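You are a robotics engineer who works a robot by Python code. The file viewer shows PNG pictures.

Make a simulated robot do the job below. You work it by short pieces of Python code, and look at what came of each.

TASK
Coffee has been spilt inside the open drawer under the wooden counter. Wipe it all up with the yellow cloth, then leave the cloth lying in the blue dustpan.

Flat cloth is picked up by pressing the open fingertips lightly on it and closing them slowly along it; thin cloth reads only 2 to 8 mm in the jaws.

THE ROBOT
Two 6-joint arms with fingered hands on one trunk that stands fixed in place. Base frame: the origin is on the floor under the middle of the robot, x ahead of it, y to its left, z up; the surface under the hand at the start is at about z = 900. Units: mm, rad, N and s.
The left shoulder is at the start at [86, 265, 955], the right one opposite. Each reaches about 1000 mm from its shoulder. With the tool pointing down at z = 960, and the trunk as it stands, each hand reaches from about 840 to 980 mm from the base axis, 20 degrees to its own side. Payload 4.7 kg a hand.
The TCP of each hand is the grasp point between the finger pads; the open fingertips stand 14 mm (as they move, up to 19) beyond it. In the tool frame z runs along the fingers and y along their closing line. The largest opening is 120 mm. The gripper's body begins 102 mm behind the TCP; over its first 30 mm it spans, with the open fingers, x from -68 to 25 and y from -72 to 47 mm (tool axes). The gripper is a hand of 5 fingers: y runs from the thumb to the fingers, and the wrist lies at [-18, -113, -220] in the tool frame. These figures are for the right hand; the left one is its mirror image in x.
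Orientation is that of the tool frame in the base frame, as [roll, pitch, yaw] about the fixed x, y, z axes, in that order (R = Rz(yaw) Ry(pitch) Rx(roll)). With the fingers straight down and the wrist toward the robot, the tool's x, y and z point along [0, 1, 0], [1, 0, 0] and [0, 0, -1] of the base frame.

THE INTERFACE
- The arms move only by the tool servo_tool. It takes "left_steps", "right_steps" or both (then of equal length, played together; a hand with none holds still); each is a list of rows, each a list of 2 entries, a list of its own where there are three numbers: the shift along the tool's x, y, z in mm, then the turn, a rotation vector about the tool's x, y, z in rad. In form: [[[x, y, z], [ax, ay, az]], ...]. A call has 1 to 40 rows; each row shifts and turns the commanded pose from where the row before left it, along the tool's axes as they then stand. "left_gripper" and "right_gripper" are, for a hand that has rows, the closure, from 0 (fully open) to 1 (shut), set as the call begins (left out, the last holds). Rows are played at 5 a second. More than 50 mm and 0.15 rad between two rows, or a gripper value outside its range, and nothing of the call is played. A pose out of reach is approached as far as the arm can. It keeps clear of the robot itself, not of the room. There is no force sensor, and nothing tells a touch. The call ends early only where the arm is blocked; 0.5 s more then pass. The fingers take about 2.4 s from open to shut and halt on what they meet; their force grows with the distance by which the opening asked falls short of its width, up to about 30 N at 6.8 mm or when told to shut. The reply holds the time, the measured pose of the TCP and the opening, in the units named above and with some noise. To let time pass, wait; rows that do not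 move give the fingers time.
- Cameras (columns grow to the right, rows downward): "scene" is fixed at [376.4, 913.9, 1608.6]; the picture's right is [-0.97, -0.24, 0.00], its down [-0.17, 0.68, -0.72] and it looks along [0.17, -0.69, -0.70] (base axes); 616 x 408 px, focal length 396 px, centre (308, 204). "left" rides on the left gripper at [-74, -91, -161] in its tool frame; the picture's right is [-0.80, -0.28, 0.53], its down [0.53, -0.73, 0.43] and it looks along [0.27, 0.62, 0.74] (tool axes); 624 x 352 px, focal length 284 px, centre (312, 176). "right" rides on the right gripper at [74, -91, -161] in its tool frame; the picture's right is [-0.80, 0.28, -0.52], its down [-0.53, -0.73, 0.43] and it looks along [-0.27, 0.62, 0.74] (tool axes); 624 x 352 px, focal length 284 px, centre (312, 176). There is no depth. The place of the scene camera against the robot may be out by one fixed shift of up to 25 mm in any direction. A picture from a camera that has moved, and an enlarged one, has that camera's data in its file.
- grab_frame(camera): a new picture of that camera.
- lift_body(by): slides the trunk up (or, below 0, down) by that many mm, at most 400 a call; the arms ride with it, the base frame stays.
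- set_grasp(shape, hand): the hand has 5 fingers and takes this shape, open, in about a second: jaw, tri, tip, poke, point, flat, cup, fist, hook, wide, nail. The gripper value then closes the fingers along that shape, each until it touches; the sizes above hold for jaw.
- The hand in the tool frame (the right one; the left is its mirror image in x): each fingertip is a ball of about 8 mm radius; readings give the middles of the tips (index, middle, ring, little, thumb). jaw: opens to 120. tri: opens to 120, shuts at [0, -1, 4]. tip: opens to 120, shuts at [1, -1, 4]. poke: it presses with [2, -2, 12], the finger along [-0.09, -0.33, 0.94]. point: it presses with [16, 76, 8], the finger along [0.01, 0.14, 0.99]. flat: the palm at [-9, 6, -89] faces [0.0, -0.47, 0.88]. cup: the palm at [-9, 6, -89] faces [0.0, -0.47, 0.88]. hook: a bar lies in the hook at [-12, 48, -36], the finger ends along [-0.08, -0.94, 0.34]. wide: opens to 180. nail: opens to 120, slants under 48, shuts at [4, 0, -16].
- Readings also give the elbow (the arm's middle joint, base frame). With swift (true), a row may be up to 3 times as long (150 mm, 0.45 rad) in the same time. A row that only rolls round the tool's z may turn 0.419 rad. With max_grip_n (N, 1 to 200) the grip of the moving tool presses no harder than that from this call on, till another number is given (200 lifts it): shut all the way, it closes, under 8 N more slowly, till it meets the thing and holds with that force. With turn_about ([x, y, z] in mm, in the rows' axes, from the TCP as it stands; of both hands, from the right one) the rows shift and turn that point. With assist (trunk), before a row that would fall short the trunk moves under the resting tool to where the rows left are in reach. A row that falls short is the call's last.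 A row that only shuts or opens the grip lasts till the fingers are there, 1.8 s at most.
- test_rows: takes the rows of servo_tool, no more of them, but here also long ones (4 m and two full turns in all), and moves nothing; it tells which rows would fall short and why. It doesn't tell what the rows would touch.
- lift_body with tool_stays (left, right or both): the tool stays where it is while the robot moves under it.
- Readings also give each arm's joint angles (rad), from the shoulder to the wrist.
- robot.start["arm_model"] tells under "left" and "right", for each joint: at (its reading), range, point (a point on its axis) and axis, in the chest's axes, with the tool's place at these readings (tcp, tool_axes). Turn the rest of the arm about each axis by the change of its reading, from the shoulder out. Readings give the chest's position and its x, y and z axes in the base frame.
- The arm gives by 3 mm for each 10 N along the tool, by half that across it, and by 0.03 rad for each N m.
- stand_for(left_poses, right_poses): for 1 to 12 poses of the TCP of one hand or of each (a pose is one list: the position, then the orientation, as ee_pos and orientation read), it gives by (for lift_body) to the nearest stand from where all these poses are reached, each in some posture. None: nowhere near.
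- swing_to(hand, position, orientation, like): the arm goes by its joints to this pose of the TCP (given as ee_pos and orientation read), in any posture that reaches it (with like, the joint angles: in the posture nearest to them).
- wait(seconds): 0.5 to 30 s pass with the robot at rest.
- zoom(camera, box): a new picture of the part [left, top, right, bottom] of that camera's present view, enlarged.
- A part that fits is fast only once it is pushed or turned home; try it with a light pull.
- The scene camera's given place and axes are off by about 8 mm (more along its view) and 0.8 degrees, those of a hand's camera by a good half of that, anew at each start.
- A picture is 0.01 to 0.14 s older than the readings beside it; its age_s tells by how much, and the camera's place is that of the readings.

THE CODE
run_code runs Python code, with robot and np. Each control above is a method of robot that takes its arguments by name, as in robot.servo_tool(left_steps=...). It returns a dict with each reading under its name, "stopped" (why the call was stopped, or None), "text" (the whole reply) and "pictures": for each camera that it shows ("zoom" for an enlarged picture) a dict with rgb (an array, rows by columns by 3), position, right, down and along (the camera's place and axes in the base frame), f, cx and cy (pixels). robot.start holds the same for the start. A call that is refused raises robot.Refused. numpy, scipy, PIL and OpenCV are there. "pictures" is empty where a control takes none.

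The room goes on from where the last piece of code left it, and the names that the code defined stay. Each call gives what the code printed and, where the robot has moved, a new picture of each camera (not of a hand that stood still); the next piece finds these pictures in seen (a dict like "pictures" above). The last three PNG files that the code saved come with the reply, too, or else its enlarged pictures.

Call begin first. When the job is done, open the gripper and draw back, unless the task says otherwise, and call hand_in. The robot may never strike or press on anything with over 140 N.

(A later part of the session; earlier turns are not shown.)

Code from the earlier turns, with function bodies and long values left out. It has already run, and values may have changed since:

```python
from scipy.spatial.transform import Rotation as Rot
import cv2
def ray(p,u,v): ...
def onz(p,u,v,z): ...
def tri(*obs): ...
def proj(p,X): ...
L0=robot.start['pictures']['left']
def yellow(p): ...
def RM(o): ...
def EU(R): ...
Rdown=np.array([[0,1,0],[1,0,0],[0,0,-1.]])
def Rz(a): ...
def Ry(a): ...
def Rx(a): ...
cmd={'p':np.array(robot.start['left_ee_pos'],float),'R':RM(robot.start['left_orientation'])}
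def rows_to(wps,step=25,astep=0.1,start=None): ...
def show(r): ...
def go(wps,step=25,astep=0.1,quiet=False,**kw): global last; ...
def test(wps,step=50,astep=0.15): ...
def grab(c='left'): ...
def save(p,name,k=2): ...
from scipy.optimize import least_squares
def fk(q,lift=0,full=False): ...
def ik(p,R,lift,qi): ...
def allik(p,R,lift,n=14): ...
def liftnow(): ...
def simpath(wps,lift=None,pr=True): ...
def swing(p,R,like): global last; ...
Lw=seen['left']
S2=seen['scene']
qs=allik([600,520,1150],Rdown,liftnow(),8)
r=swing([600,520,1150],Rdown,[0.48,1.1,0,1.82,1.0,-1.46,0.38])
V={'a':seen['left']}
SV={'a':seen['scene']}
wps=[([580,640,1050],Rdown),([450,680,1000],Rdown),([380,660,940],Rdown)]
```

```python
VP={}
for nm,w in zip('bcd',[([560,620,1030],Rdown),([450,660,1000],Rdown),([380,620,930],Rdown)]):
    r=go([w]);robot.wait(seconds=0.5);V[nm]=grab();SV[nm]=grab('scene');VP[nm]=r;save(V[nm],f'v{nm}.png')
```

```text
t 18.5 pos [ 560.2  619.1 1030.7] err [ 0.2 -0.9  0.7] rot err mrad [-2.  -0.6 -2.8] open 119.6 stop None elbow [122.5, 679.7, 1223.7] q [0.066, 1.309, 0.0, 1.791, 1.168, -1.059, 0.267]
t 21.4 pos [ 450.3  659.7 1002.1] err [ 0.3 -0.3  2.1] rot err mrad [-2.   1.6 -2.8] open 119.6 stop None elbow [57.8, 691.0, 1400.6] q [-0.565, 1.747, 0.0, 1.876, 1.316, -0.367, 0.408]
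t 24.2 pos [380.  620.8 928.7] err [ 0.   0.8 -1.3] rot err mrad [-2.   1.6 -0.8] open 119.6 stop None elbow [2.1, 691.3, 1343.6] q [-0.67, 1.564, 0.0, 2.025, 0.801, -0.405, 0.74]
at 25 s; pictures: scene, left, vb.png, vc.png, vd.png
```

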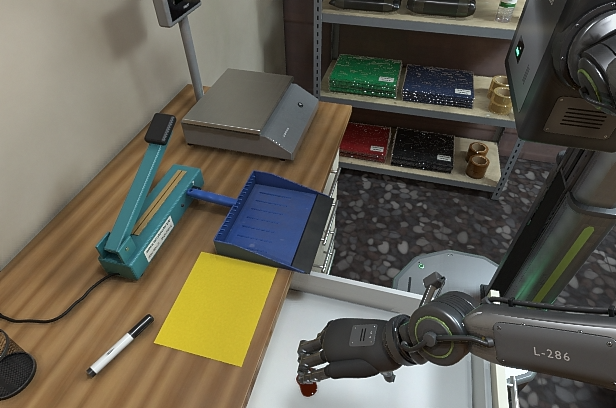

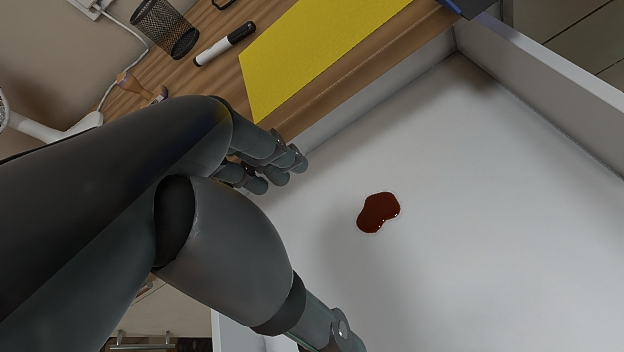

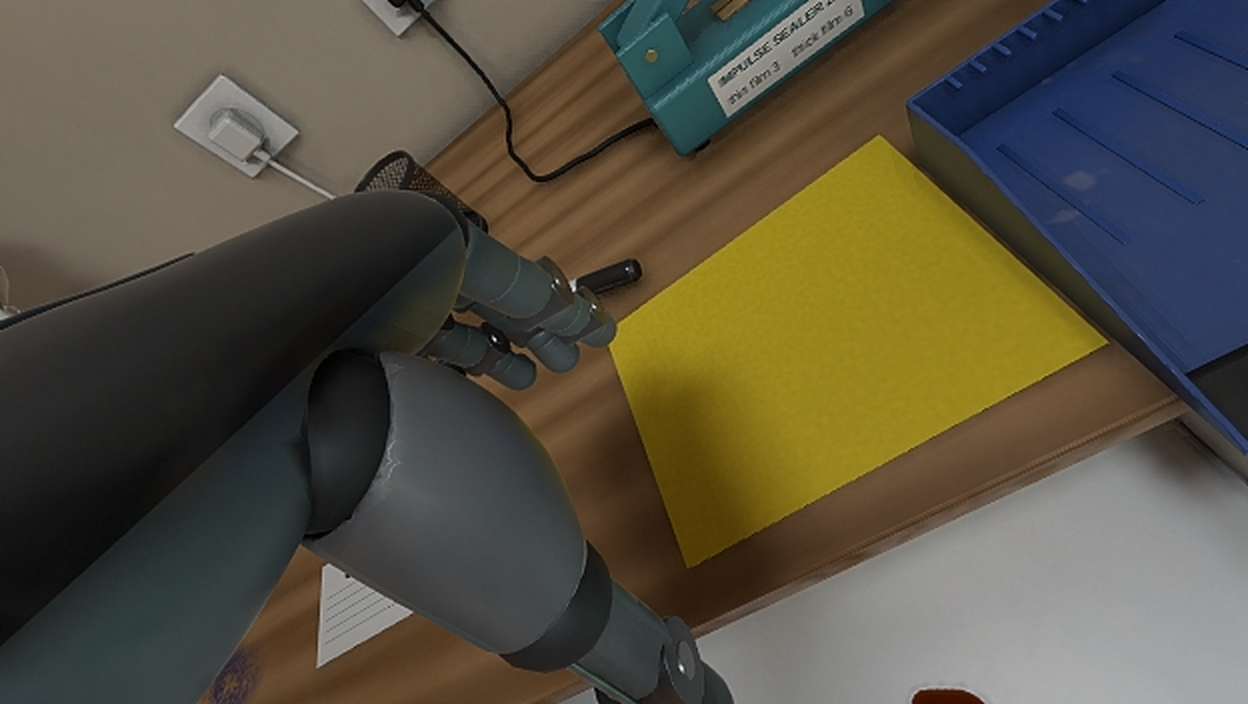

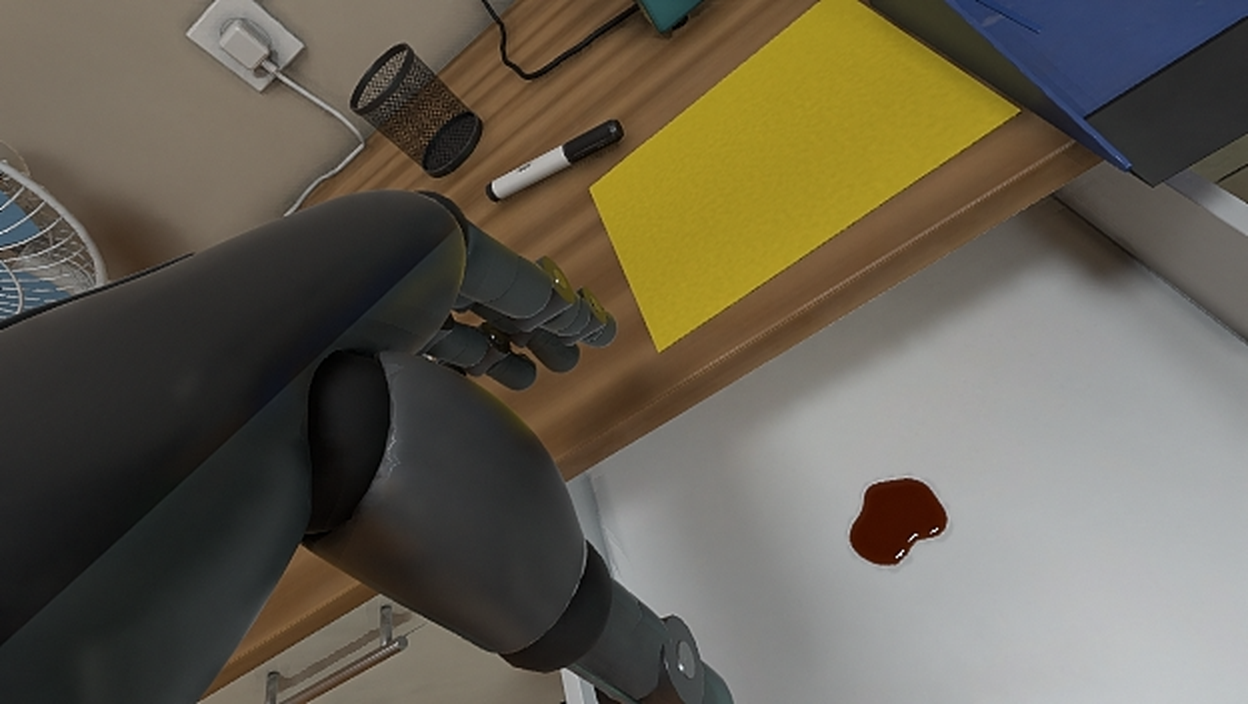

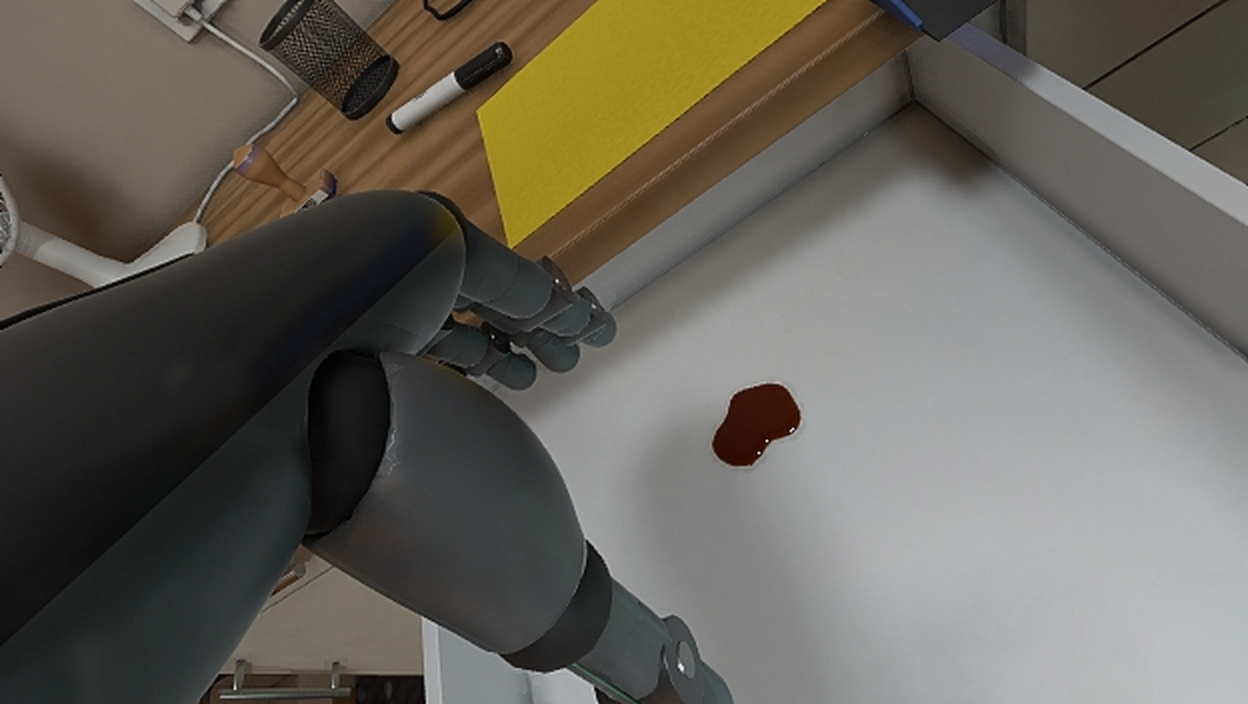

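```python
V['0']=L0;V['s']=S2
def coffee(p):
    a=p['rgb'].astype(float)
    return ((a[...,0]>1.8*a[...,1]+8)&(a[...,0]>2*a[...,2]+8)&(a[...,0]<140)&(a[...,1]<45)).astype(np.uint8)
def blob(p,near):
    m=cv2.morphologyEx(coffee(p),cv2.MORPH_CLOSE,np.ones((3,3),np.uint8))
    cs=[c for c in cv2.findContours(m,cv2.RETR_EXTERNAL,cv2.CHAIN_APPROX_NONE)[0] if cv2.contourArea(c)>30]
    c=min(cs,key=lambda c:np.linalg.norm(c.reshape(-1,2).mean(0)-near));M=cv2.moments(c)
    return np.array([M['m10']/M['m00']+.5,M['m01']/M['m00']+.5]),c.reshape(-1,2)+.5
obs={
 'A':{'0':(384,86.7),'a':(411.5,173),'b':(439.7,67.3),'s':(201.7,251.8)},
 'B':{'0':(432,147.5),'a':(485,284.5),'b':(554.5,171.3),'c':(510.5,55.5),'s':(277.5,268.3)},
 'C':{'0':(320.7,217),'b':(344.5,284.5),'c':(329.7,176.3),'d':(255.5,124),'s':(241.5,366.5)},
 'D':{'a':(301,243),'c':(294.3,94.5),'d':(238.3,55),'s':(153.7,342.7)},
 'spot':{k:tuple(blob(V[k],n)[0]) for k,n in (('0',(402,271)),('c',(449,260)),('d',(378,212)),('s',(308,381)))},
 'panBL':{'0':(386,80),'a':(415.5,177.5),'b':(453.5,51.5),'s':(214,239.5)},
 'lipL':{'0':(461,179),'c':(576,93.3),'d':(468.5,20.5),'s':(309.5,274)},
}
names=list(obs)
def adj(p,x):
    B=np.array([p['right'],p['down'],p['along']]).T
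    B2=B@Rot.from_rotvec(x[3:6]).as_matrix()
    q=dict(p);q['position']=np.array(p['position'])+B@x[:3];q['right'],q['down'],q['along']=B2.T;return q
def res(x):
    out=[x[:3]/4,x[3:6]/0.008,x[6:9]/15,x[9:12]/0.014]
    C={k:adj(p,x[6:12] if k=='s' else x[:6]) for k,p in V.items()}
    for i,n in enumerate(names):
        for k,uv in obs[n].items(): out.append((proj(C[k],x[12+3*i:15+3*i])-uv)/0.8)
    return np.concatenate(out)
x0=np.r_[np.zeros(12),np.concatenate([tri(*[(V[k],*uv) for k,uv in obs[n].items()])[0] for n in names])]
s=least_squares(res,x0,loss='soft_l1');xb=s.x
print('hand',xb[:3],xb[3:6]*1000,'scene',xb[6:9],xb[9:12]*1000,'rms',np.sqrt(np.mean(s.fun[12:]**2)))
cov=np.linalg.inv(s.jac.T@s.jac)
for i,n in enumerate(names): print(n,xb[12+3*i:15+3*i],'raw',x0[12+3*i:15+3*i],'sd',np.sqrt(np.diag(cov))[12+3*i:15+3*i])
HL=lambda p:adj(p,xb[:6]);SC=lambda p:adj(p,xb[6:12])
zf=xb[12+3*4+2]
for k,n in (('c',(449,260)),('d',(378,212))):
    c=np.array([onz(HL(V[k]),u,v,zf) for u,v in blob(V[k],n)[1]]);print(c.min(0),c.max(0))
print('drawer back corner',onz(HL(V['d']),457,50,zf),'back wall',onz(HL(V['d']),310,152,zf),'right wall',onz(HL(V['d']),623,180,zf))
print('front corner',onz(SC(S2),471,329,zf), 'left wall',onz(HL(V['c']),297,250,zf),onz(HL(V['d']),264,343,zf))
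zc=xb[14]
print('counter edge',[onz(HL(V['c']),u,v,zc) for u,v in ((535,71),(340,190))])
print('pan',[onz(SC(S2),u,v,zc+5) for u,v in ((257,186),(317,195),(333,198),(293,267),(223,243))])
```

```text
hand [ 0.1 -0.5 -0.2] [ 3.1 -7.2 -3.8] scene [ 1.4  7.1 -1.5] [ -3.2 -10.8  -5. ] rms 0.35151683834064673
A [749.3 438.1 905.6] raw [737.4 436.7 915.5] sd [4.7 4.4 4.9]
B [569.9 439.  904.3] raw [563.6 438.2 911. ] sd [4.2 4.2 4.2]
C [565.9 659.2 903.8] raw [560.3 654.6 908.5] sd [4.2 4.1 4.2]
D [741.4 658.8 905. ] raw [735.2 653.2 907.3] sd [4.4 4.3 4.3]
spot [460.7 599.9 758.9] raw [453.5 596.2 772.5] sd [4.4 4.2 5.2]
panBL [710.2 436.3 954.7] raw [700.  434.8 963.1] sd [4.5 4.3 4.5]
lipL [499.7 433.8 901.2] raw [493.2 433.3 907.2] sd [4.2 4.2 4.2]
[438.9 572.4 758.9] [485.8 631.3 758.9]
[438.3 572.4 758.9] [485.3 631.1 758.9]
drawer back corner [620.  391.4 758.9] back wall [618.4 655.4 758.9] right wall [368.8 392.8 758.9]
front corner [126.1 391.8 758.9] left wall [582.6 807.8 758.9] [377.9 810.6 758.9]
counter edge [array([537.8, 439.3, 905.6]), array([540.3, 653.9, 905.6])]
pan [array([700.8, 204.1, 910.6]), array([539.9, 198.7, 910.6]), array([497.9, 199.4, 910.6]), array([536.6, 431.8, 910.6]), array([709.7, 406.9, 910.6])]
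at 25 s; pictures: none, as the robot has not moved
```

```python
go([([400,610,1000],Rdown),([656,545,1000],Rdown)])
Z3=[[[0,0,0],[0,0,0]]]
tab=[]
for g in np.linspace(0,1,11):
    r=robot.servo_tool(left_steps=Z3*2,left_gripper=float(g));last=r
    tab.append((g,r['left_opening'],np.array(r['left_fingertips'])))
    print(round(g,1),r['time_s'],r['left_opening'],r['left_fingertips'],r['left_ee_pos'])
Lshut=grab();save(Lshut,'shut.png');save(grab('scene'),'shuts.png')
r=robot.servo_tool(left_steps=Z3*12,left_gripper=0);show(r)
```

```text
t 26.1 pos [392.2 613.8 963.5] err [-263.8   68.8  -36.5] rot err mrad [-2.  -0.6 -0.8] open 119.6 stop None elbow [74.6, 679.5, 1444.4] q [-0.855, 1.874, 0.0, 2.054, 0.176, -0.251, 1.599]
0.0 26.6 119.6 [[-7.0, 67.7, 4.1], [13.4, 67.3, 4.7], [32.9, 69.6, 0.2], [51.2, 66.8, -21.9], [0.5, -68.9, 2.4]] [392.2, 614.0, 963.6]
0.1 27.7 108.3 [[-6.6, 62.7, 4.6], [13.7, 62.8, 5.9], [33.3, 62.9, -0.4], [50.3, 61.7, -19.6], [0.2, -63.4, 4.2]] [392.1, 613.9, 963.6]
0.2 29.1 96.0 [[-7.3, 56.2, 4.6], [13.0, 57.3, 5.5], [32.8, 57.6, 0.1], [51.6, 58.3, -18.1], [0.4, -56.9, 3.9]] [392.1, 613.9, 963.6]
0.3 30.4 84.0 [[-7.3, 50.3, 4.8], [12.8, 50.7, 5.3], [31.8, 51.4, 0.7], [51.1, 53.6, -15.0], [0.3, -50.5, 3.6]] [392.1, 613.9, 963.6]
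0.4 31.5 71.5 [[-7.5, 44.0, 5.2], [14.7, 44.8, 5.1], [31.9, 45.8, 0.6], [51.4, 47.4, -14.0], [-0.1, -44.9, 3.8]] [392.1, 613.9, 963.6]
0.5 32.8 59.6 [[-6.5, 37.6, 4.2], [13.5, 38.1, 4.8], [31.5, 39.1, -0.3], [50.2, 41.9, -14.0], [0.6, -38.9, 3.1]] [392.1, 613.9, 963.6]
0.6 34.3 49.0 [[-6.7, 31.7, 4.3], [12.5, 31.8, 4.2], [32.5, 32.9, 0.5], [50.3, 34.4, -13.9], [0.2, -33.0, 3.8]] [392.1, 613.9, 963.6]
0.7 35.9 35.1 [[-6.8, 26.0, 4.9], [12.8, 25.9, 3.6], [32.4, 26.7, 0.8], [50.2, 29.9, -14.4], [0.0, -26.7, 4.2]] [392.1, 613.9, 963.6]
0.8 37.0 24.3 [[-6.6, 20.0, 4.0], [12.8, 19.9, 3.4], [32.1, 21.2, -0.4], [50.5, 23.6, -14.9], [0.4, -20.3, 3.2]] [392.2, 613.9, 963.6]
0.9 38.2 12.2 [[-6.4, 13.0, 3.5], [13.3, 15.1, 4.8], [33.4, 14.8, 0.3], [50.8, 17.8, -14.3], [0.0, -14.7, 2.8]] [392.1, 613.9, 963.6]
1.0 39.6 0.0 [[-10.6, 6.3, 4.8], [12.0, 3.4, 2.5], [33.0, 5.2, 0.0], [50.8, 8.3, -14.1], [-0.7, -1.2, 1.4]] [392.2, 613.9, 963.6]
t 47.1 pos [392.1 613.8 963.6] err [-263.9   68.8  -36.4] rot err mrad [ 0.  -0.6  1.2] open 113.7 stop None elbow [76.5, 680.9, 1443.8] q [-0.859, 1.88, 0.0, 2.054, 0.155, -0.251, 1.621]
at 47 s; pictures: scene, left, shut.png, shuts.png
```

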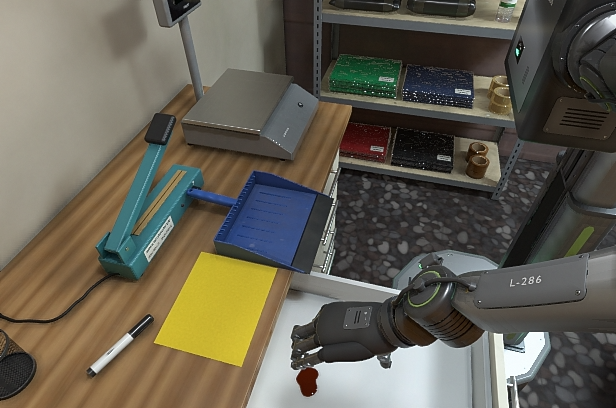

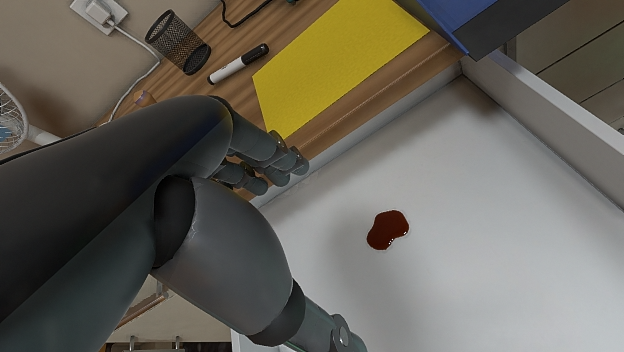

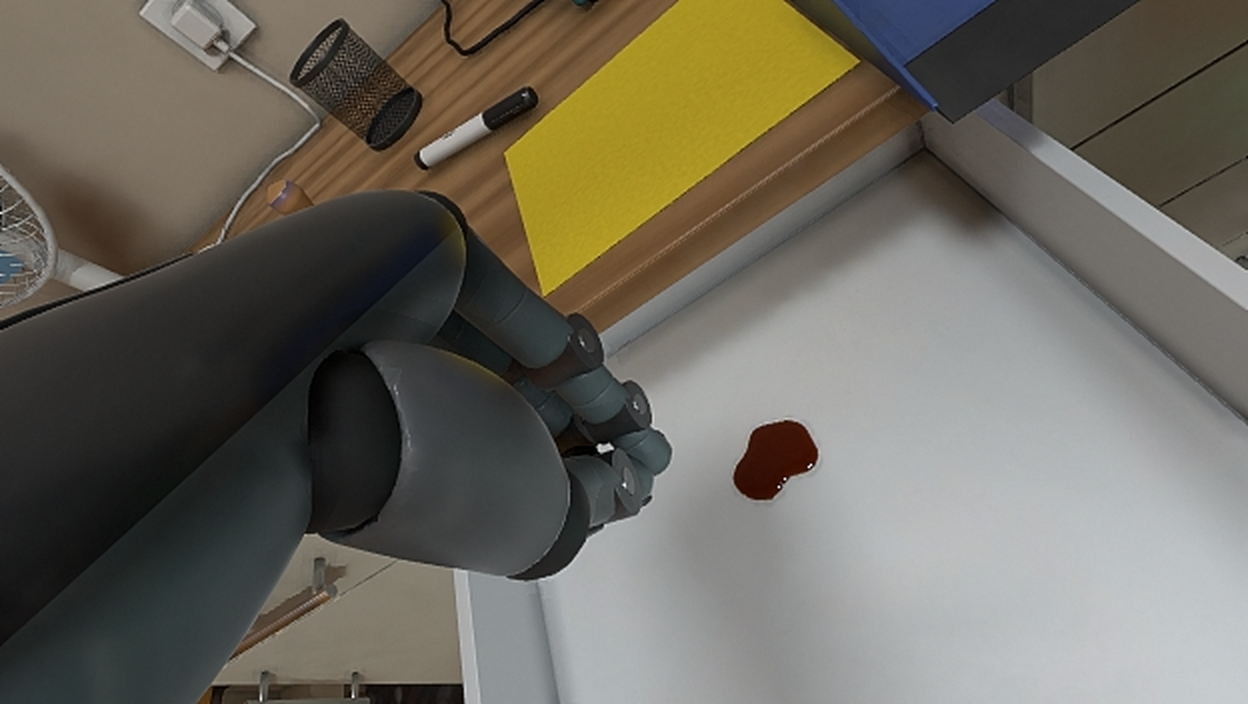

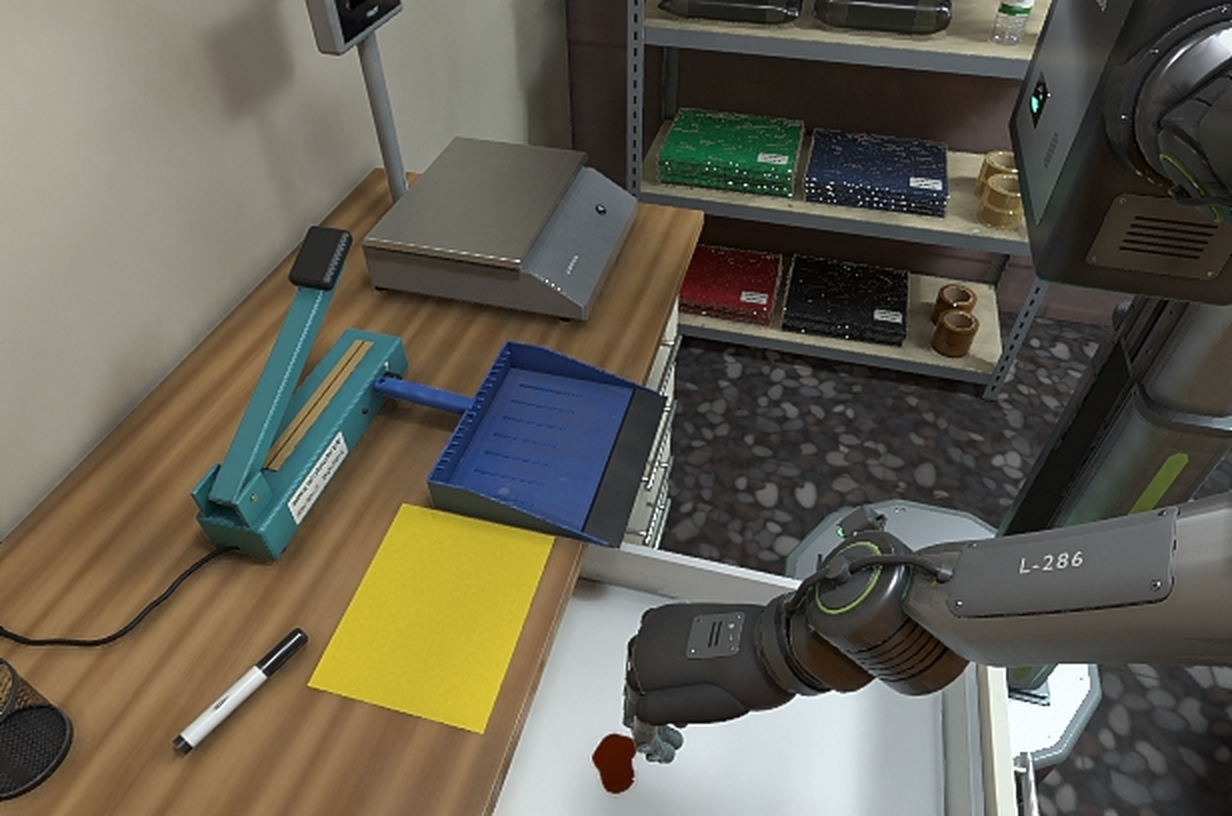

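```python
def sync(r):
    cmd['p']=np.array(r['left_ee_pos'],float);cmd['R']=RM(r['left_orientation'])
def go(wps,step=25,astep=0.1,quiet=False,**kw):
    global last
    rows,p,R=rows_to(wps,step,astep)
    for i in range(0,len(rows),40):
        r=robot.servo_tool(left_steps=rows[i:i+40],**kw);last=r
        if r['stopped'] or 'out of reach' in r['text'] or 'short' in r['text']:
            print('STOPPED/SHORT',r['text']);sync(r);raise RuntimeError('short')
    cmd['p'],cmd['R']=p,R
    if not quiet: show(r)
    if np.linalg.norm(np.array(r['left_ee_pos'])-p)>15: print(r['text']);sync(r);raise RuntimeError('far')
    return r
sync(last);print(liftnow())
wps=[([392,630,925],Rdown),([440,650,945],Rdown),([520,630,970],Rdown),([656,545,990],Rdown)]
simpath(wps);test(wps)
```

```text
382.5000000000001
[392. 618. 954.] e 0.0 q [-0.69, 1.67, 0.0, 2.03, 0.79, -0.36, 0.85] elbow [  27.  691. 1376.] wrist [ 279.  636. 1174.]
[392. 622. 944.] e 0.0 q [-0.64, 1.6, 0.0, 2.01, 0.88, -0.41, 0.71] elbow [  14.  692. 1350.] wrist [ 279.  640. 1165.]
[392. 626. 935.] e 0.0 q [-0.61, 1.54, 0.0, 1.99, 0.93, -0.44, 0.6] elbow [   5.  691. 1328.] wrist [ 279.  644. 1155.]
[392. 630. 925.] e 0.0 q [-0.58, 1.49, 0.0, 1.96, 0.97, -0.47, 0.52] elbow [  -2.  689. 1309.] wrist [ 279.  648. 1145.]
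[404. 635. 930.] e 0.0 q [-0.54, 1.48, 0.0, 1.94, 1.03, -0.49, 0.46] elbow [   3.  690. 1303.] wrist [ 291.  653. 1150.]
[416. 640. 935.] e 0.0 q [-0.5, 1.47, 0.0, 1.91, 1.09, -0.52, 0.4] elbow [   9.  690. 1297.] wrist [ 303.  658. 1155.]
[428. 645. 940.] e 0.0 q [-0.46, 1.46, 0.0, 1.89, 1.13, -0.56, 0.35] elbow [  15.  690. 1290.] wrist [ 315.  663. 1160.]
[440. 650. 945.] e 0.0 q [-0.41, 1.45, 0.0, 1.86, 1.17, -0.59, 0.3] elbow [  21.  690. 1282.] wrist [ 327.  668. 1165.]
[460. 645. 951.] e 0.0 q [-0.32, 1.41, 0.0, 1.84, 1.17, -0.68, 0.28] elbow [  33.  688. 1262.] wrist [ 347.  663. 1172.]
[480. 640. 958.] e 0.0 q [-0.24, 1.36, 0.0, 1.83, 1.16, -0.77, 0.26] elbow [  47.  685. 1242.] wrist [ 367.  658. 1178.]
[500. 635. 964.] e 0.0 q [-0.16, 1.32, 0.0, 1.81, 1.15, -0.85, 0.25] elbow [  63.  681. 1223.] wrist [ 387.  653. 1184.]
[520. 630. 970.] e 0.0 q [-0.08, 1.28, 0.0, 1.79, 1.13, -0.92, 0.23] elbow [  81.  676. 1205.] wrist [ 407.  648. 1190.]
[554. 609. 975.] e 0.0 q [0.05, 1.18, 0.0, 1.77, 1.06, -1.06, 0.23] elbow [ 116.  661. 1169.] wrist [ 441.  627. 1195.]
[588. 588. 980.] e 0.0 q [0.16, 1.08, 0.0, 1.74, 0.98, -1.17, 0.21] elbow [ 155.  641. 1139.] wrist [ 475.  605. 1200.]
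[622. 566. 985.] e 0.0 q [0.27, 0.99, 0.0, 1.7, 0.91, -1.26, 0.19] elbow [ 195.  618. 1117.] wrist [ 509.  584. 1205.]
[656. 545. 990.] e 0.0 q [0.37, 0.9, 0.0, 1.65, 0.84, -1.33, 0.17] elbow [ 235.  592. 1102.] wrist [ 543.  563. 1210.]
every row is in reach
left fingertips at the last pose, as now bent (base frame): [[720.0, 539.0, 988.0], [722.0, 559.0, 988.0], [723.0, 579.0, 993.0], [721.0, 597.0, 1015.0], [585.0, 546.0, 991.0]]
at 50 s; pictures: scene
```

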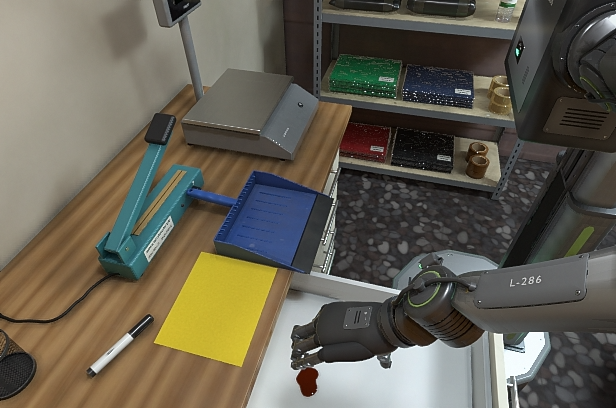

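```python
go(wps[:1],step=12)
go(wps[1:],step=20)
r=robot.lift_body(by=90,tool_stays='left');last=r;print(r['text'])
```

```text
t 53.6 pos [390.4 632.6 928.4] err [-1.6  2.6  3.4] rot err mrad [2.  0.6 1.2] open 113.7 stop None elbow [0.8, 689.1, 1330.3] q [-0.627, 1.539, 0.0, 1.981, 0.913, -0.424, 0.611]
t 58.6 pos [654.5 545.2 993.8] err [-1.5  0.2  3.8] rot err mrad [1.  1.6 2.2] open 113.7 stop None elbow [230.9, 598.8, 1108.4] q [0.358, 0.92, 0.0, 1.682, 0.841, -1.34, 0.197]
time_s: 61.2
left_ee_pos: [653.4, 545.9, 991.5]
left_orientation: [-3.14, -0.001, 1.573]
left_opening: 113.7
left_shape: jaw
left_fingertips: [[-7.5, 65.7, 5.0], [13.4, 68.1, 5.6], [32.6, 69.2, -0.1], [51.0, 67.0, -22.4], [-1.0, -69.5, 2.3]]
left_joint angles: [0.29, 0.799, 0.0, 1.573, 0.749, -1.204, 0.094]
left_elbow: [213.5, 564.1, 1148.0]
right_ee_pos: [708.4, 36.5, 1696.2]
right_orientation: [-3.14, 0.001, 1.57]
right_opening: 119.8
right_shape: jaw
right_fingertips: [[6.6, 67.4, 4.1], [-13.8, 68.1, 4.5], [-32.2, 69.1, 0.2], [-50.7, 67.0, -22.5], [-0.3, -68.9, 3.3]]
right_joint angles: [2.093, 0.127, 0.0, 0.66, 0.234, -2.032, 0.464]
right_elbow: [436.7, -114.7, 1660.4]
trunk travel left (down, up): [-899.0, 41.0]
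chest position: [5.9, 4.4, 1421.9]
chest axes: [[1.0, 0.0, -0.0045], [0.0, 1.0, -0.0024], [0.0045, 0.0024, 1.0]]
at 61 s; pictures: scene, right, left
```

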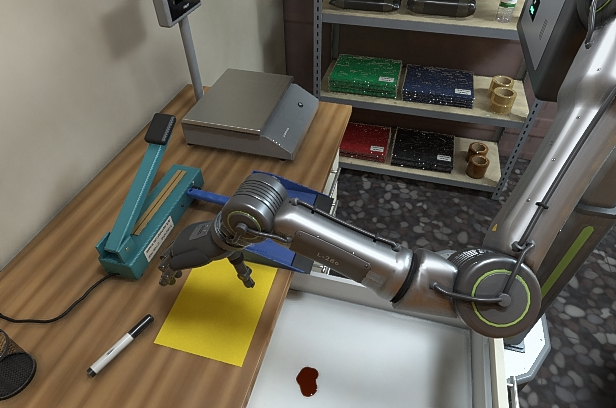

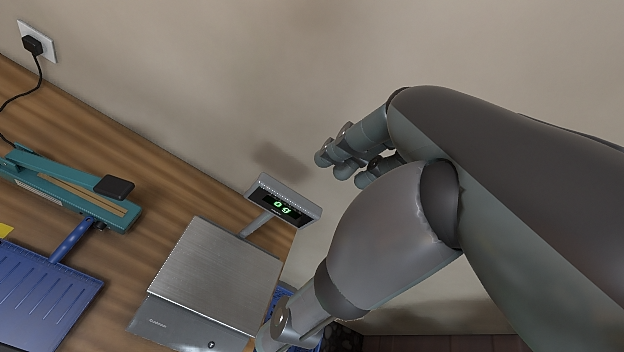

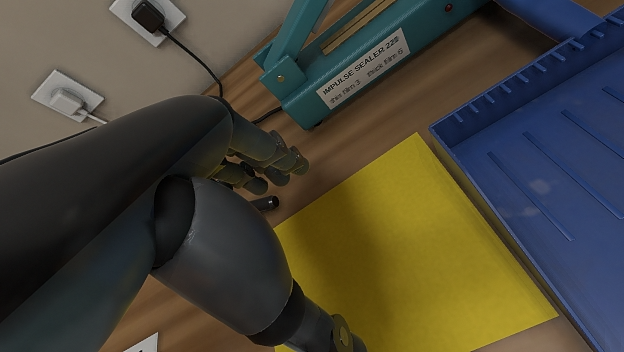

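```python
sync(last)
Rg=Ry(-0.7)@Rdown
go([([655,545,935],Rg)],step=12,left_gripper=0.04)
def meas(n=3):
    P=[];F=[]
    for i in range(n):
        r=robot.servo_tool(left_steps=Z3);P.append(r['left_ee_pos']);F.append(r['left_fingertips'])
    return np.mean(P,0),np.mean(F,0),r
p,F,r=meas();e0=p-cmd['p'];F0=F;print(e0,F.tolist())
for z in np.arange(930,908,-2):
    r=go([([655,545,z],Rg)],quiet=True)
    p,F,r=meas(1);e=p-cmd['p']-e0
    print(z,p,'lag',e,'tips dz',(F-F0)[:,2],'dy',(F-F0)[:,1],r['left_opening'],np.round(r['left_orientation'],3).tolist())
    if e[2]>1.2 or (F-F0)[[0,1,4],2].mean()<-1.2: break
```

```text
t 64.9 pos [655.7 544.9 936.5] err [ 0.7 -0.1  1.5] rot err mrad [-7.   1.7 -7.8] open 115.3 stop None elbow [208.8, 545.1, 1123.9] q [0.265, 0.73, 0.0, 1.471, 0.724, -1.087, 0.007]
[ 0.4 -0.1  1.2] [[-7.5, 65.7, 5.0], [13.0, 66.1, 5.400000000000001], [32.7, 67.1, -0.4000000000000001], [51.1, 65.1, -20.6], [0.20000000000000004, -67.7, 2.9]]
930 [656.4 544.8 933. ] lag [ 1.  -0.1  1.8] tips dz [ 0. -0.  0.  0.  0.] dy [0. 0. 0. 0. 0.] 115.3 [3.127, 0.006, 1.564]
at 67 s; pictures: scene, left
```

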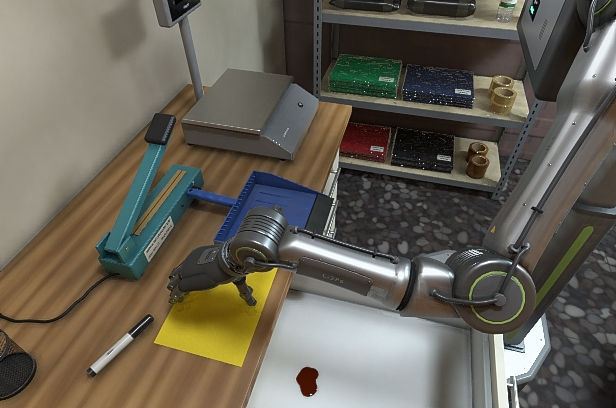

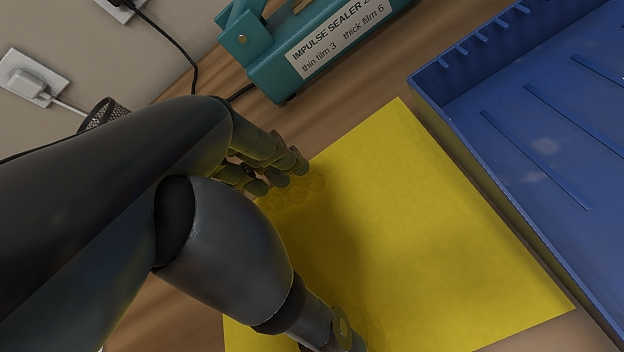

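```python
for z in np.arange(928,909,-2):
    r=go([([655,545,z],Rg)],quiet=True)
    p,F,r=meas(1);e=p-cmd['p']
    print(z,p,'lag',e,'tips dz',(F-F0)[:,2],'dy',(F-F0)[:,1],r['left_opening'],np.round(r['left_orientation'],3).tolist())
    if e[2]>5 or np.abs(F-F0).max()>1.5: break
```

```text
928 [656.3 546.  929.1] lag [1.3 1.  1.1] tips dz [ 0. -0.  0.  0.  0.] dy [0. 0. 0. 0. 0.] 115.3 [3.13, 0.004, 1.564]
926 [654.9 544.8 927.9] lag [-0.1 -0.2  1.9] tips dz [ 0. -0.  0.  0.  0.] dy [0. 0. 0. 0. 0.] 115.3 [3.129, 0.005, 1.566]
924 [656.7 545.  928.1] lag [1.7 0.  4.1] tips dz [ 0. -0.  0.  0.  0.] dy [0. 0. 0. 0. 0.] 115.3 [3.129, 0.006, 1.563]
922 [656.1 544.  924. ] lag [ 1.1 -1.   2. ] tips dz [ 0. -0.  0.  0.  0.] dy [0. 0. 0. 0. 0.] 115.3 [3.128, 0.005, 1.564]
920 [655.5 545.  921.5] lag [0.5 0.  1.5] tips dz [ 0. -0.  0.  0.  0.] dy [0. 0. 0. 0. 0.] 115.3 [3.128, 0.005, 1.564]
918 [654.6 543.7 919.7] lag [-0.4 -1.3  1.7] tips dz [ 0. -0.  0.  0.  0.] dy [0. 0. 0. 0. 0.] 115.3 [3.128, 0.005, 1.564]
916 [655.9 544.3 917.7] lag [ 0.9 -0.7  1.7] tips dz [ 0. -0.  0.  0.  0.] dy [0. 0. 0. 0. 0.] 115.3 [3.127, 0.005, 1.563]
914 [655.  543.1 915.6] lag [ 0.  -1.9  1.6] tips dz [ 0. -0.  0.  0.  0.] dy [0. 0. 0. 0. 0.] 115.3 [3.128, 0.005, 1.564]
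912 [655.4 543.5 914.3] lag [ 0.4 -1.5  2.3] tips dz [ 0.  -0.   0.   0.  -0.6] dy [0.  0.  0.  0.  0.9] 112.9 [3.128, 0.007, 1.563]
910 [655.3 543.5 913.9] lag [ 0.3 -1.5  3.9] tips dz [ 0.  -0.   0.   0.  -0.6] dy [0.  0.  0.  0.  0.9] 111.4 [3.126, 0.007, 1.563]
at 76 s; pictures: scene, left
```

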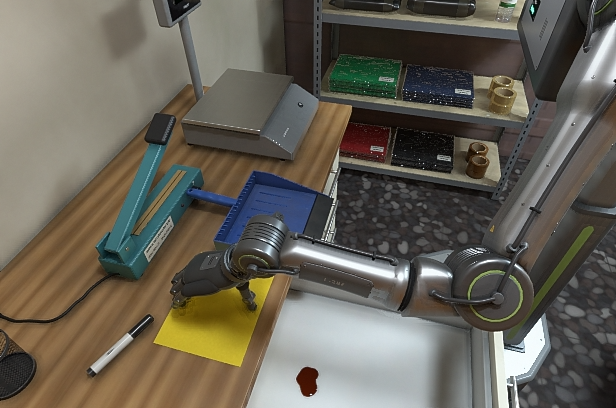

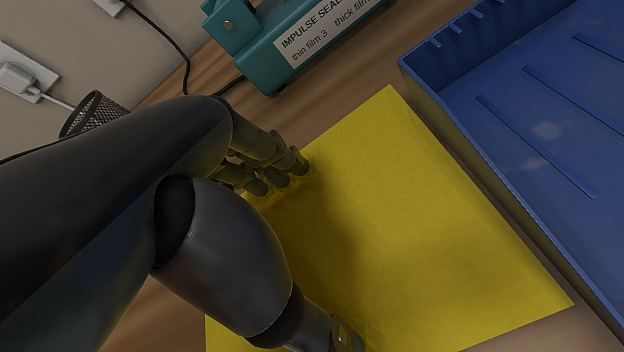

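```python
go([([655,545,909],Rg)])
for g in (0.1,0.18,0.26,0.34,0.42,0.5):
    r=robot.servo_tool(left_steps=Z3*2,left_gripper=g);last=r
    print(g,r['left_ee_pos'],r['left_opening'],r['left_fingertips'])
z=robot.zoom(camera='scene',box=[140,230,300,380])
```

```text
t 76.1 pos [655.7 543.6 913.9] err [ 0.7 -1.4  4.9] rot err mrad [-5.  -3.4 -7.8] open 111.3 stop None elbow [212.7, 534.9, 1117.5] q [0.262, 0.698, 0.0, 1.421, 0.71, -1.04, -0.031]
0.1 [656.4, 544.3, 915.1] 102.2 [[-6.4, 61.2, 5.8], [13.3, 60.6, 5.6], [32.7, 57.8, -0.3], [50.7, 59.0, -18.1], [0.0, -53.5, 4.5]]
0.18 [656.5, 544.4, 915.0] 67.5 [[-7.2, 45.3, 4.9], [12.4, 46.7, 3.9], [33.0, 42.7, 0.3], [50.9, 44.1, -13.7], [0.2, -36.1, 2.6]]
0.26 [653.6, 544.3, 915.1] 78.7 [[-7.2, 45.3, 4.9], [13.3, 46.8, 4.4], [32.7, 46.2, -0.1], [50.2, 47.7, -14.1], [0.3, -45.9, 4.5]]
0.34 [655.0, 544.2, 914.7] 84.8 [[-8.0, 48.3, 4.0], [13.2, 49.4, 4.5], [32.9, 48.2, -0.3], [51.5, 51.1, -15.4], [-0.2, -51.4, 3.5]]
0.42 [655.7, 543.2, 913.4] 34.6 [[-7.4, 20.5, 2.7], [13.2, 24.8, 3.2], [33.8, 24.3, 0.4], [50.1, 27.3, -14.7], [-0.9, -18.9, 1.4]]
0.5 [656.2, 543.3, 912.4] 43.1 [[-7.1, 27.0, 2.7], [12.6, 33.3, 3.6], [32.9, 35.2, 0.1], [50.7, 37.2, -14.9], [-1.4, -9.6, -1.9]]
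at 86 s; pictures: scene, left, 093_zoom.png
```

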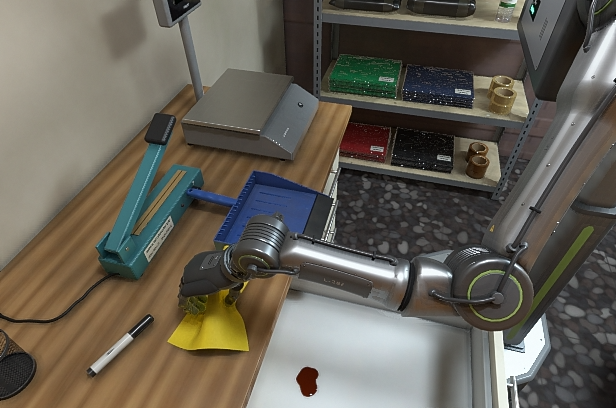

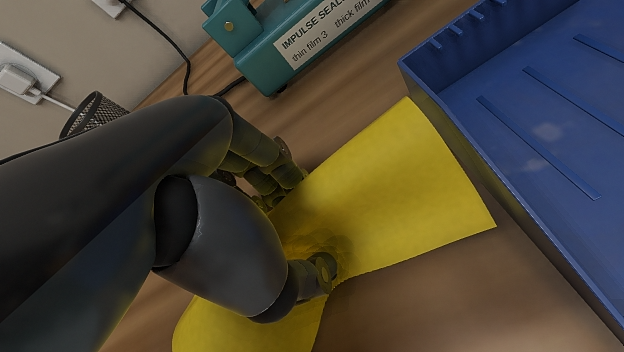

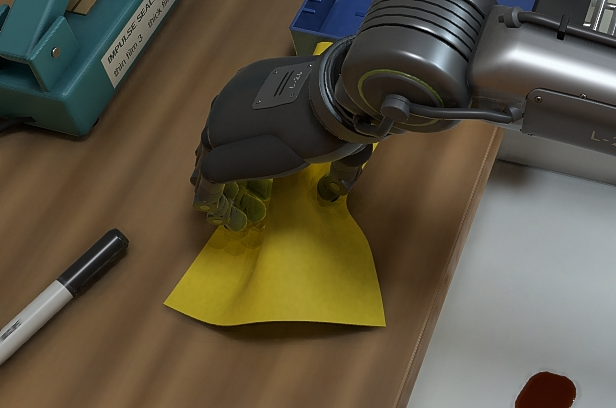

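```python
r=go([([655,545,910.5],Rg)],left_gripper=0.75)
r=robot.servo_tool(left_steps=Z3*2,left_gripper=0.75);print(r['left_ee_pos'],r['left_opening'],r['left_fingertips'])
r=robot.servo_tool(left_steps=Z3*8,left_gripper=1.0);last=r;print(r['left_ee_pos'],r['left_opening'],r['left_fingertips'])
z=robot.zoom(camera='scene',box=[140,230,300,380])
```

```text
t 87.0 pos [655.3 544.7 912.7] err [ 0.3 -0.3  2.2] rot err mrad [-5.  -3.4 -5.8] open 24.5 stop None elbow [208.0, 536.1, 1117.0] q [0.26, 0.7, 0.0, 1.421, 0.714, -1.038, -0.031]
[657.4, 545.0, 914.8] 21.0 [[-7.1, 16.5, 4.5], [12.3, 19.5, 3.8], [33.8, 14.6, -0.8], [50.1, 18.1, -15.5], [-0.5, -16.5, 2.8]]
[657.4, 544.7, 915.0] 10.9 [[-5.8, 14.9, 4.0], [13.5, 14.1, 3.9], [33.6, 10.1, 0.1], [51.4, 11.8, -14.9], [0.3, -0.4, -1.0]]
at 90 s; pictures: scene, left, 098_zoom.png
```

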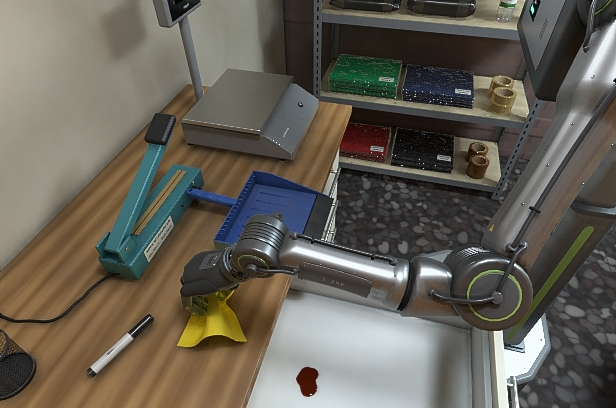

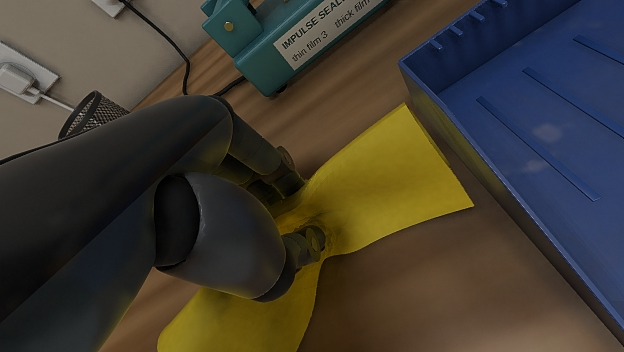

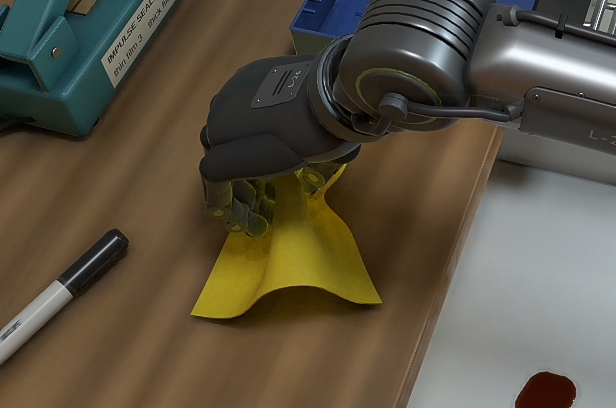

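```python
r=go([([655,545,930],Rg)],step=4);print(r['left_fingertips'])
r=go([([655,545,1010],Rg)],step=10);print(r['left_fingertips'])
robot.wait(seconds=1)
z=robot.zoom(camera='scene',box=[130,200,310,380])
```

```text
t 91.4 pos [655.5 545.9 932.5] err [0.5 0.9 2.5] rot err mrad [-5.  -2.4 -5.8] open 8.6 stop None elbow [210.0, 545.1, 1124.6] q [0.264, 0.723, 0.0, 1.463, 0.721, -1.077, 0.0]
[[-9.2, 15.9, 4.9], [12.4, 11.5, 2.8], [33.6, 8.7, 0.0], [51.4, 11.8, -14.9], [-0.3, 0.0, -0.6]]
t 93.8 pos [ 655.1  543.8 1011.6] err [ 0.1 -1.2  1.6] rot err mrad [-5.  -2.4 -5.8] open 5.3 stop None elbow [216.5, 569.5, 1155.6] q [0.295, 0.824, 0.0, 1.602, 0.775, -1.213, 0.11]
[[-6.4, 16.5, 5.6], [12.7, 12.2, 4.6], [33.2, 8.3, -0.1], [51.0, 10.0, -16.0], [-0.3, 0.0, -0.6]]
at 95 s; pictures: scene, left, 103_zoom.png
```

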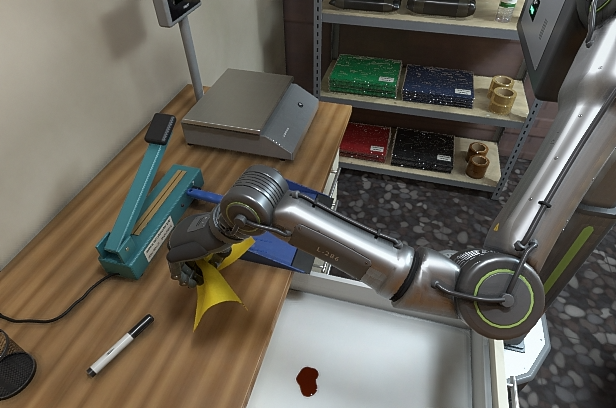

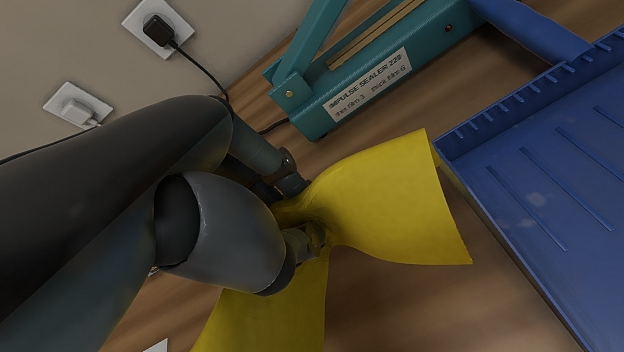

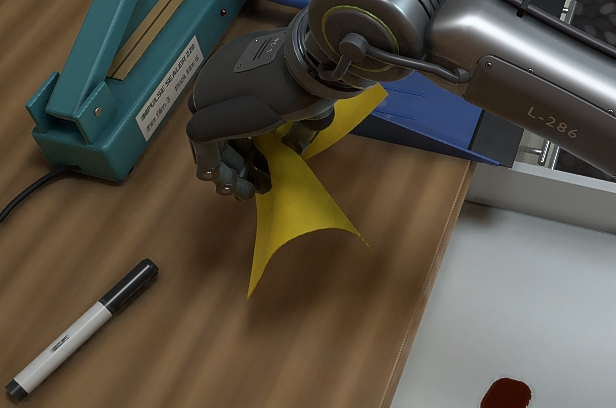

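```python
r=go([([655,550,930],Rg)],step=10)
r=go([([655,550,916],Rg)],step=4)
r=robot.servo_tool(left_steps=Z3*14,left_gripper=0.04);last=r;show(r)
r=go([([655,550,965],Rg)],step=8)
z=robot.zoom(camera='scene',box=[130,220,310,380])
```

```text
t 97.1 pos [654.5 550.4 930.2] err [-0.5  0.4  0.2] rot err mrad [-7.  -2.4 -6.8] open 5.3 stop None elbow [207.9, 542.6, 1122.9] q [0.264, 0.73, 0.0, 1.449, 0.733, -1.07, -0.012]
t 98.2 pos [655.9 549.7 916.3] err [ 0.9 -0.3  0.3] rot err mrad [-8.   0.7 -7.8] open 5.3 stop None elbow [208.8, 540.7, 1120.0] q [0.264, 0.71, 0.0, 1.419, 0.726, -1.045, -0.031]
t 101.8 pos [655.9 549.8 915.9] err [ 0.9 -0.2 -0.1] rot err mrad [-5.   0.6 -7.8] open 115.6 stop None elbow [208.8, 540.7, 1120.0] q [0.264, 0.71, 0.0, 1.419, 0.724, -1.044, -0.031]
t 103.8 pos [656.2 549.8 966.4] err [ 1.2 -0.2  1.4] rot err mrad [-5.   0.6 -7.8] open 115.6 stop None elbow [210.7, 555.3, 1142.5] q [0.276, 0.771, 0.0, 1.513, 0.752, -1.131, 0.038]
at 104 s; pictures: scene, left, 109_zoom.png
```

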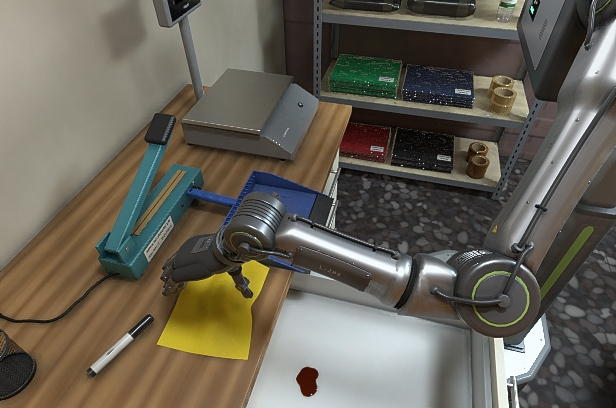

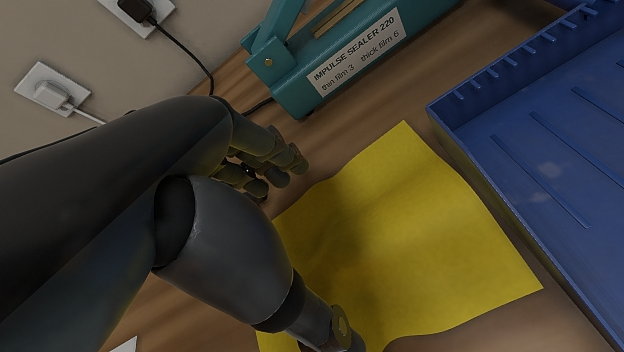

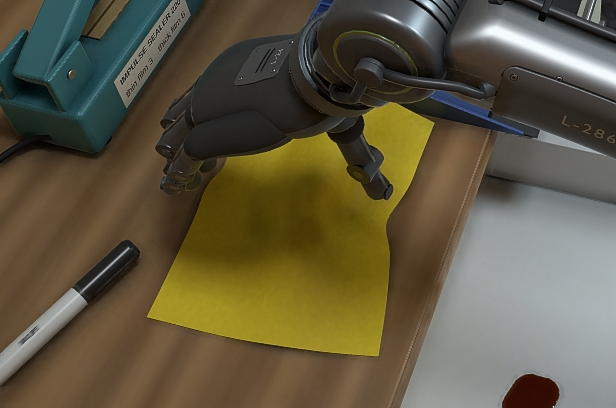

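```python
Lp=HL(seen['left']);Sp=SC(seen['scene'])
print(onz(Lp,404,120,903),onz(Lp,543,288,903),onz(Sp,157,344,903),onz(Sp,248,359,903))
r=robot.servo_tool(left_steps=Z3*6,left_gripper=0.55);last=r;print(r['left_opening'],r['left_fingertips'])
```

```text
[754.9 446.6 903. ] [586.  444.6 903. ] [735.  658.9 903. ] [560.5 643.3 903. ]
53.6 [[-6.3, 34.8, 5.1], [12.5, 35.8, 5.4], [32.7, 35.8, 0.1], [50.0, 38.5, -14.3], [-0.1, -35.7, 3.9]]
at 106 s; pictures: scene, left
```

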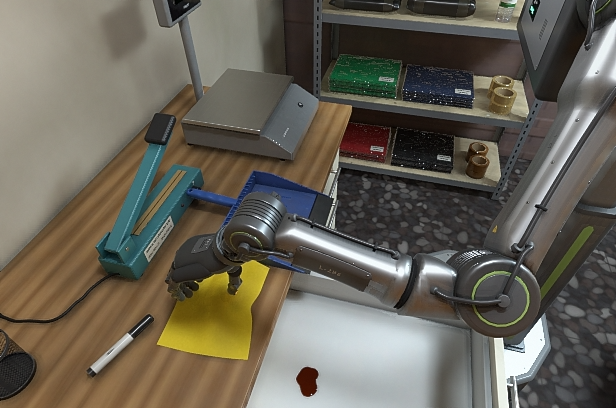

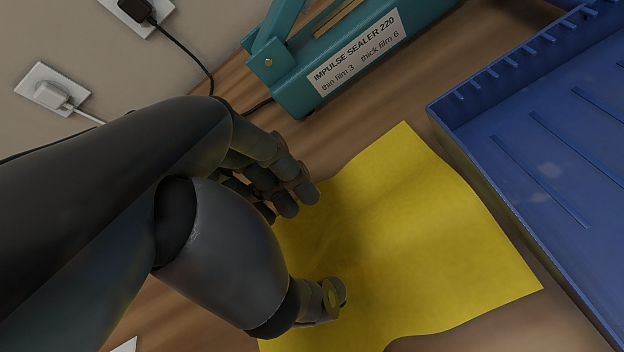

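```python
r=go([([660,543,925],Rg)],step=10,left_gripper=0.6)
r=go([([660,543,910.5],Rg)],step=3)
z=robot.zoom(camera='scene',box=[130,220,310,380])
for g in (0.7,0.8,0.9):
    r=robot.servo_tool(left_steps=Z3*2,left_gripper=g);last=r
    print(g,r['left_ee_pos'],r['left_opening'],r['left_fingertips'])
r=robot.servo_tool(left_steps=Z3*8,left_gripper=1.0);last=r;print(r['left_ee_pos'],r['left_opening'],r['left_fingertips'])
z=robot.zoom(camera='scene',box=[130,220,310,380])
```

```text
t 107.8 pos [659.6 541.8 925.8] err [-0.4 -1.2  0.8] rot err mrad [-7.   0.6 -6.8] open 48.6 stop None elbow [211.9, 535.5, 1122.6] q [0.274, 0.709, 0.0, 1.442, 0.712, -1.07, -0.012]
t 109.3 pos [661.2 540.9 914.6] err [ 1.2 -2.1  4.1] rot err mrad [-3.  -1.4 -9.8] open 48.9 stop None elbow [218.1, 536.4, 1117.1] q [0.276, 0.693, 0.0, 1.408, 0.705, -1.045, -0.035]
0.7 [662.1, 542.7, 912.0] 30.2 [[-7.5, 16.1, 2.0], [12.8, 19.5, 2.1], [32.2, 22.9, 0.2], [50.1, 24.6, -14.4], [-3.3, -4.5, -3.2]]
0.8 [661.2, 541.7, 914.9] 24.6 [[-6.7, 20.1, 5.7], [12.9, 21.1, 5.1], [31.1, 21.1, 0.5], [50.0, 23.8, -13.7], [0.2, -20.6, 3.5]]
0.9 [661.4, 542.8, 913.0] 11.4 [[-6.8, 10.8, 4.1], [13.2, 12.8, 4.3], [31.8, 10.4, 0.7], [49.3, 10.9, -13.9], [-3.1, -6.3, 1.6]]
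[661.5, 541.9, 914.5] 3.9 [[-4.7, 9.9, 4.2], [12.8, 9.6, 3.7], [31.8, 4.9, -0.3], [50.9, 6.8, -13.4], [-2.7, -7.2, 2.0]]
at 115 s; pictures: scene, left, 115_zoom.png, 120_zoom.png
```

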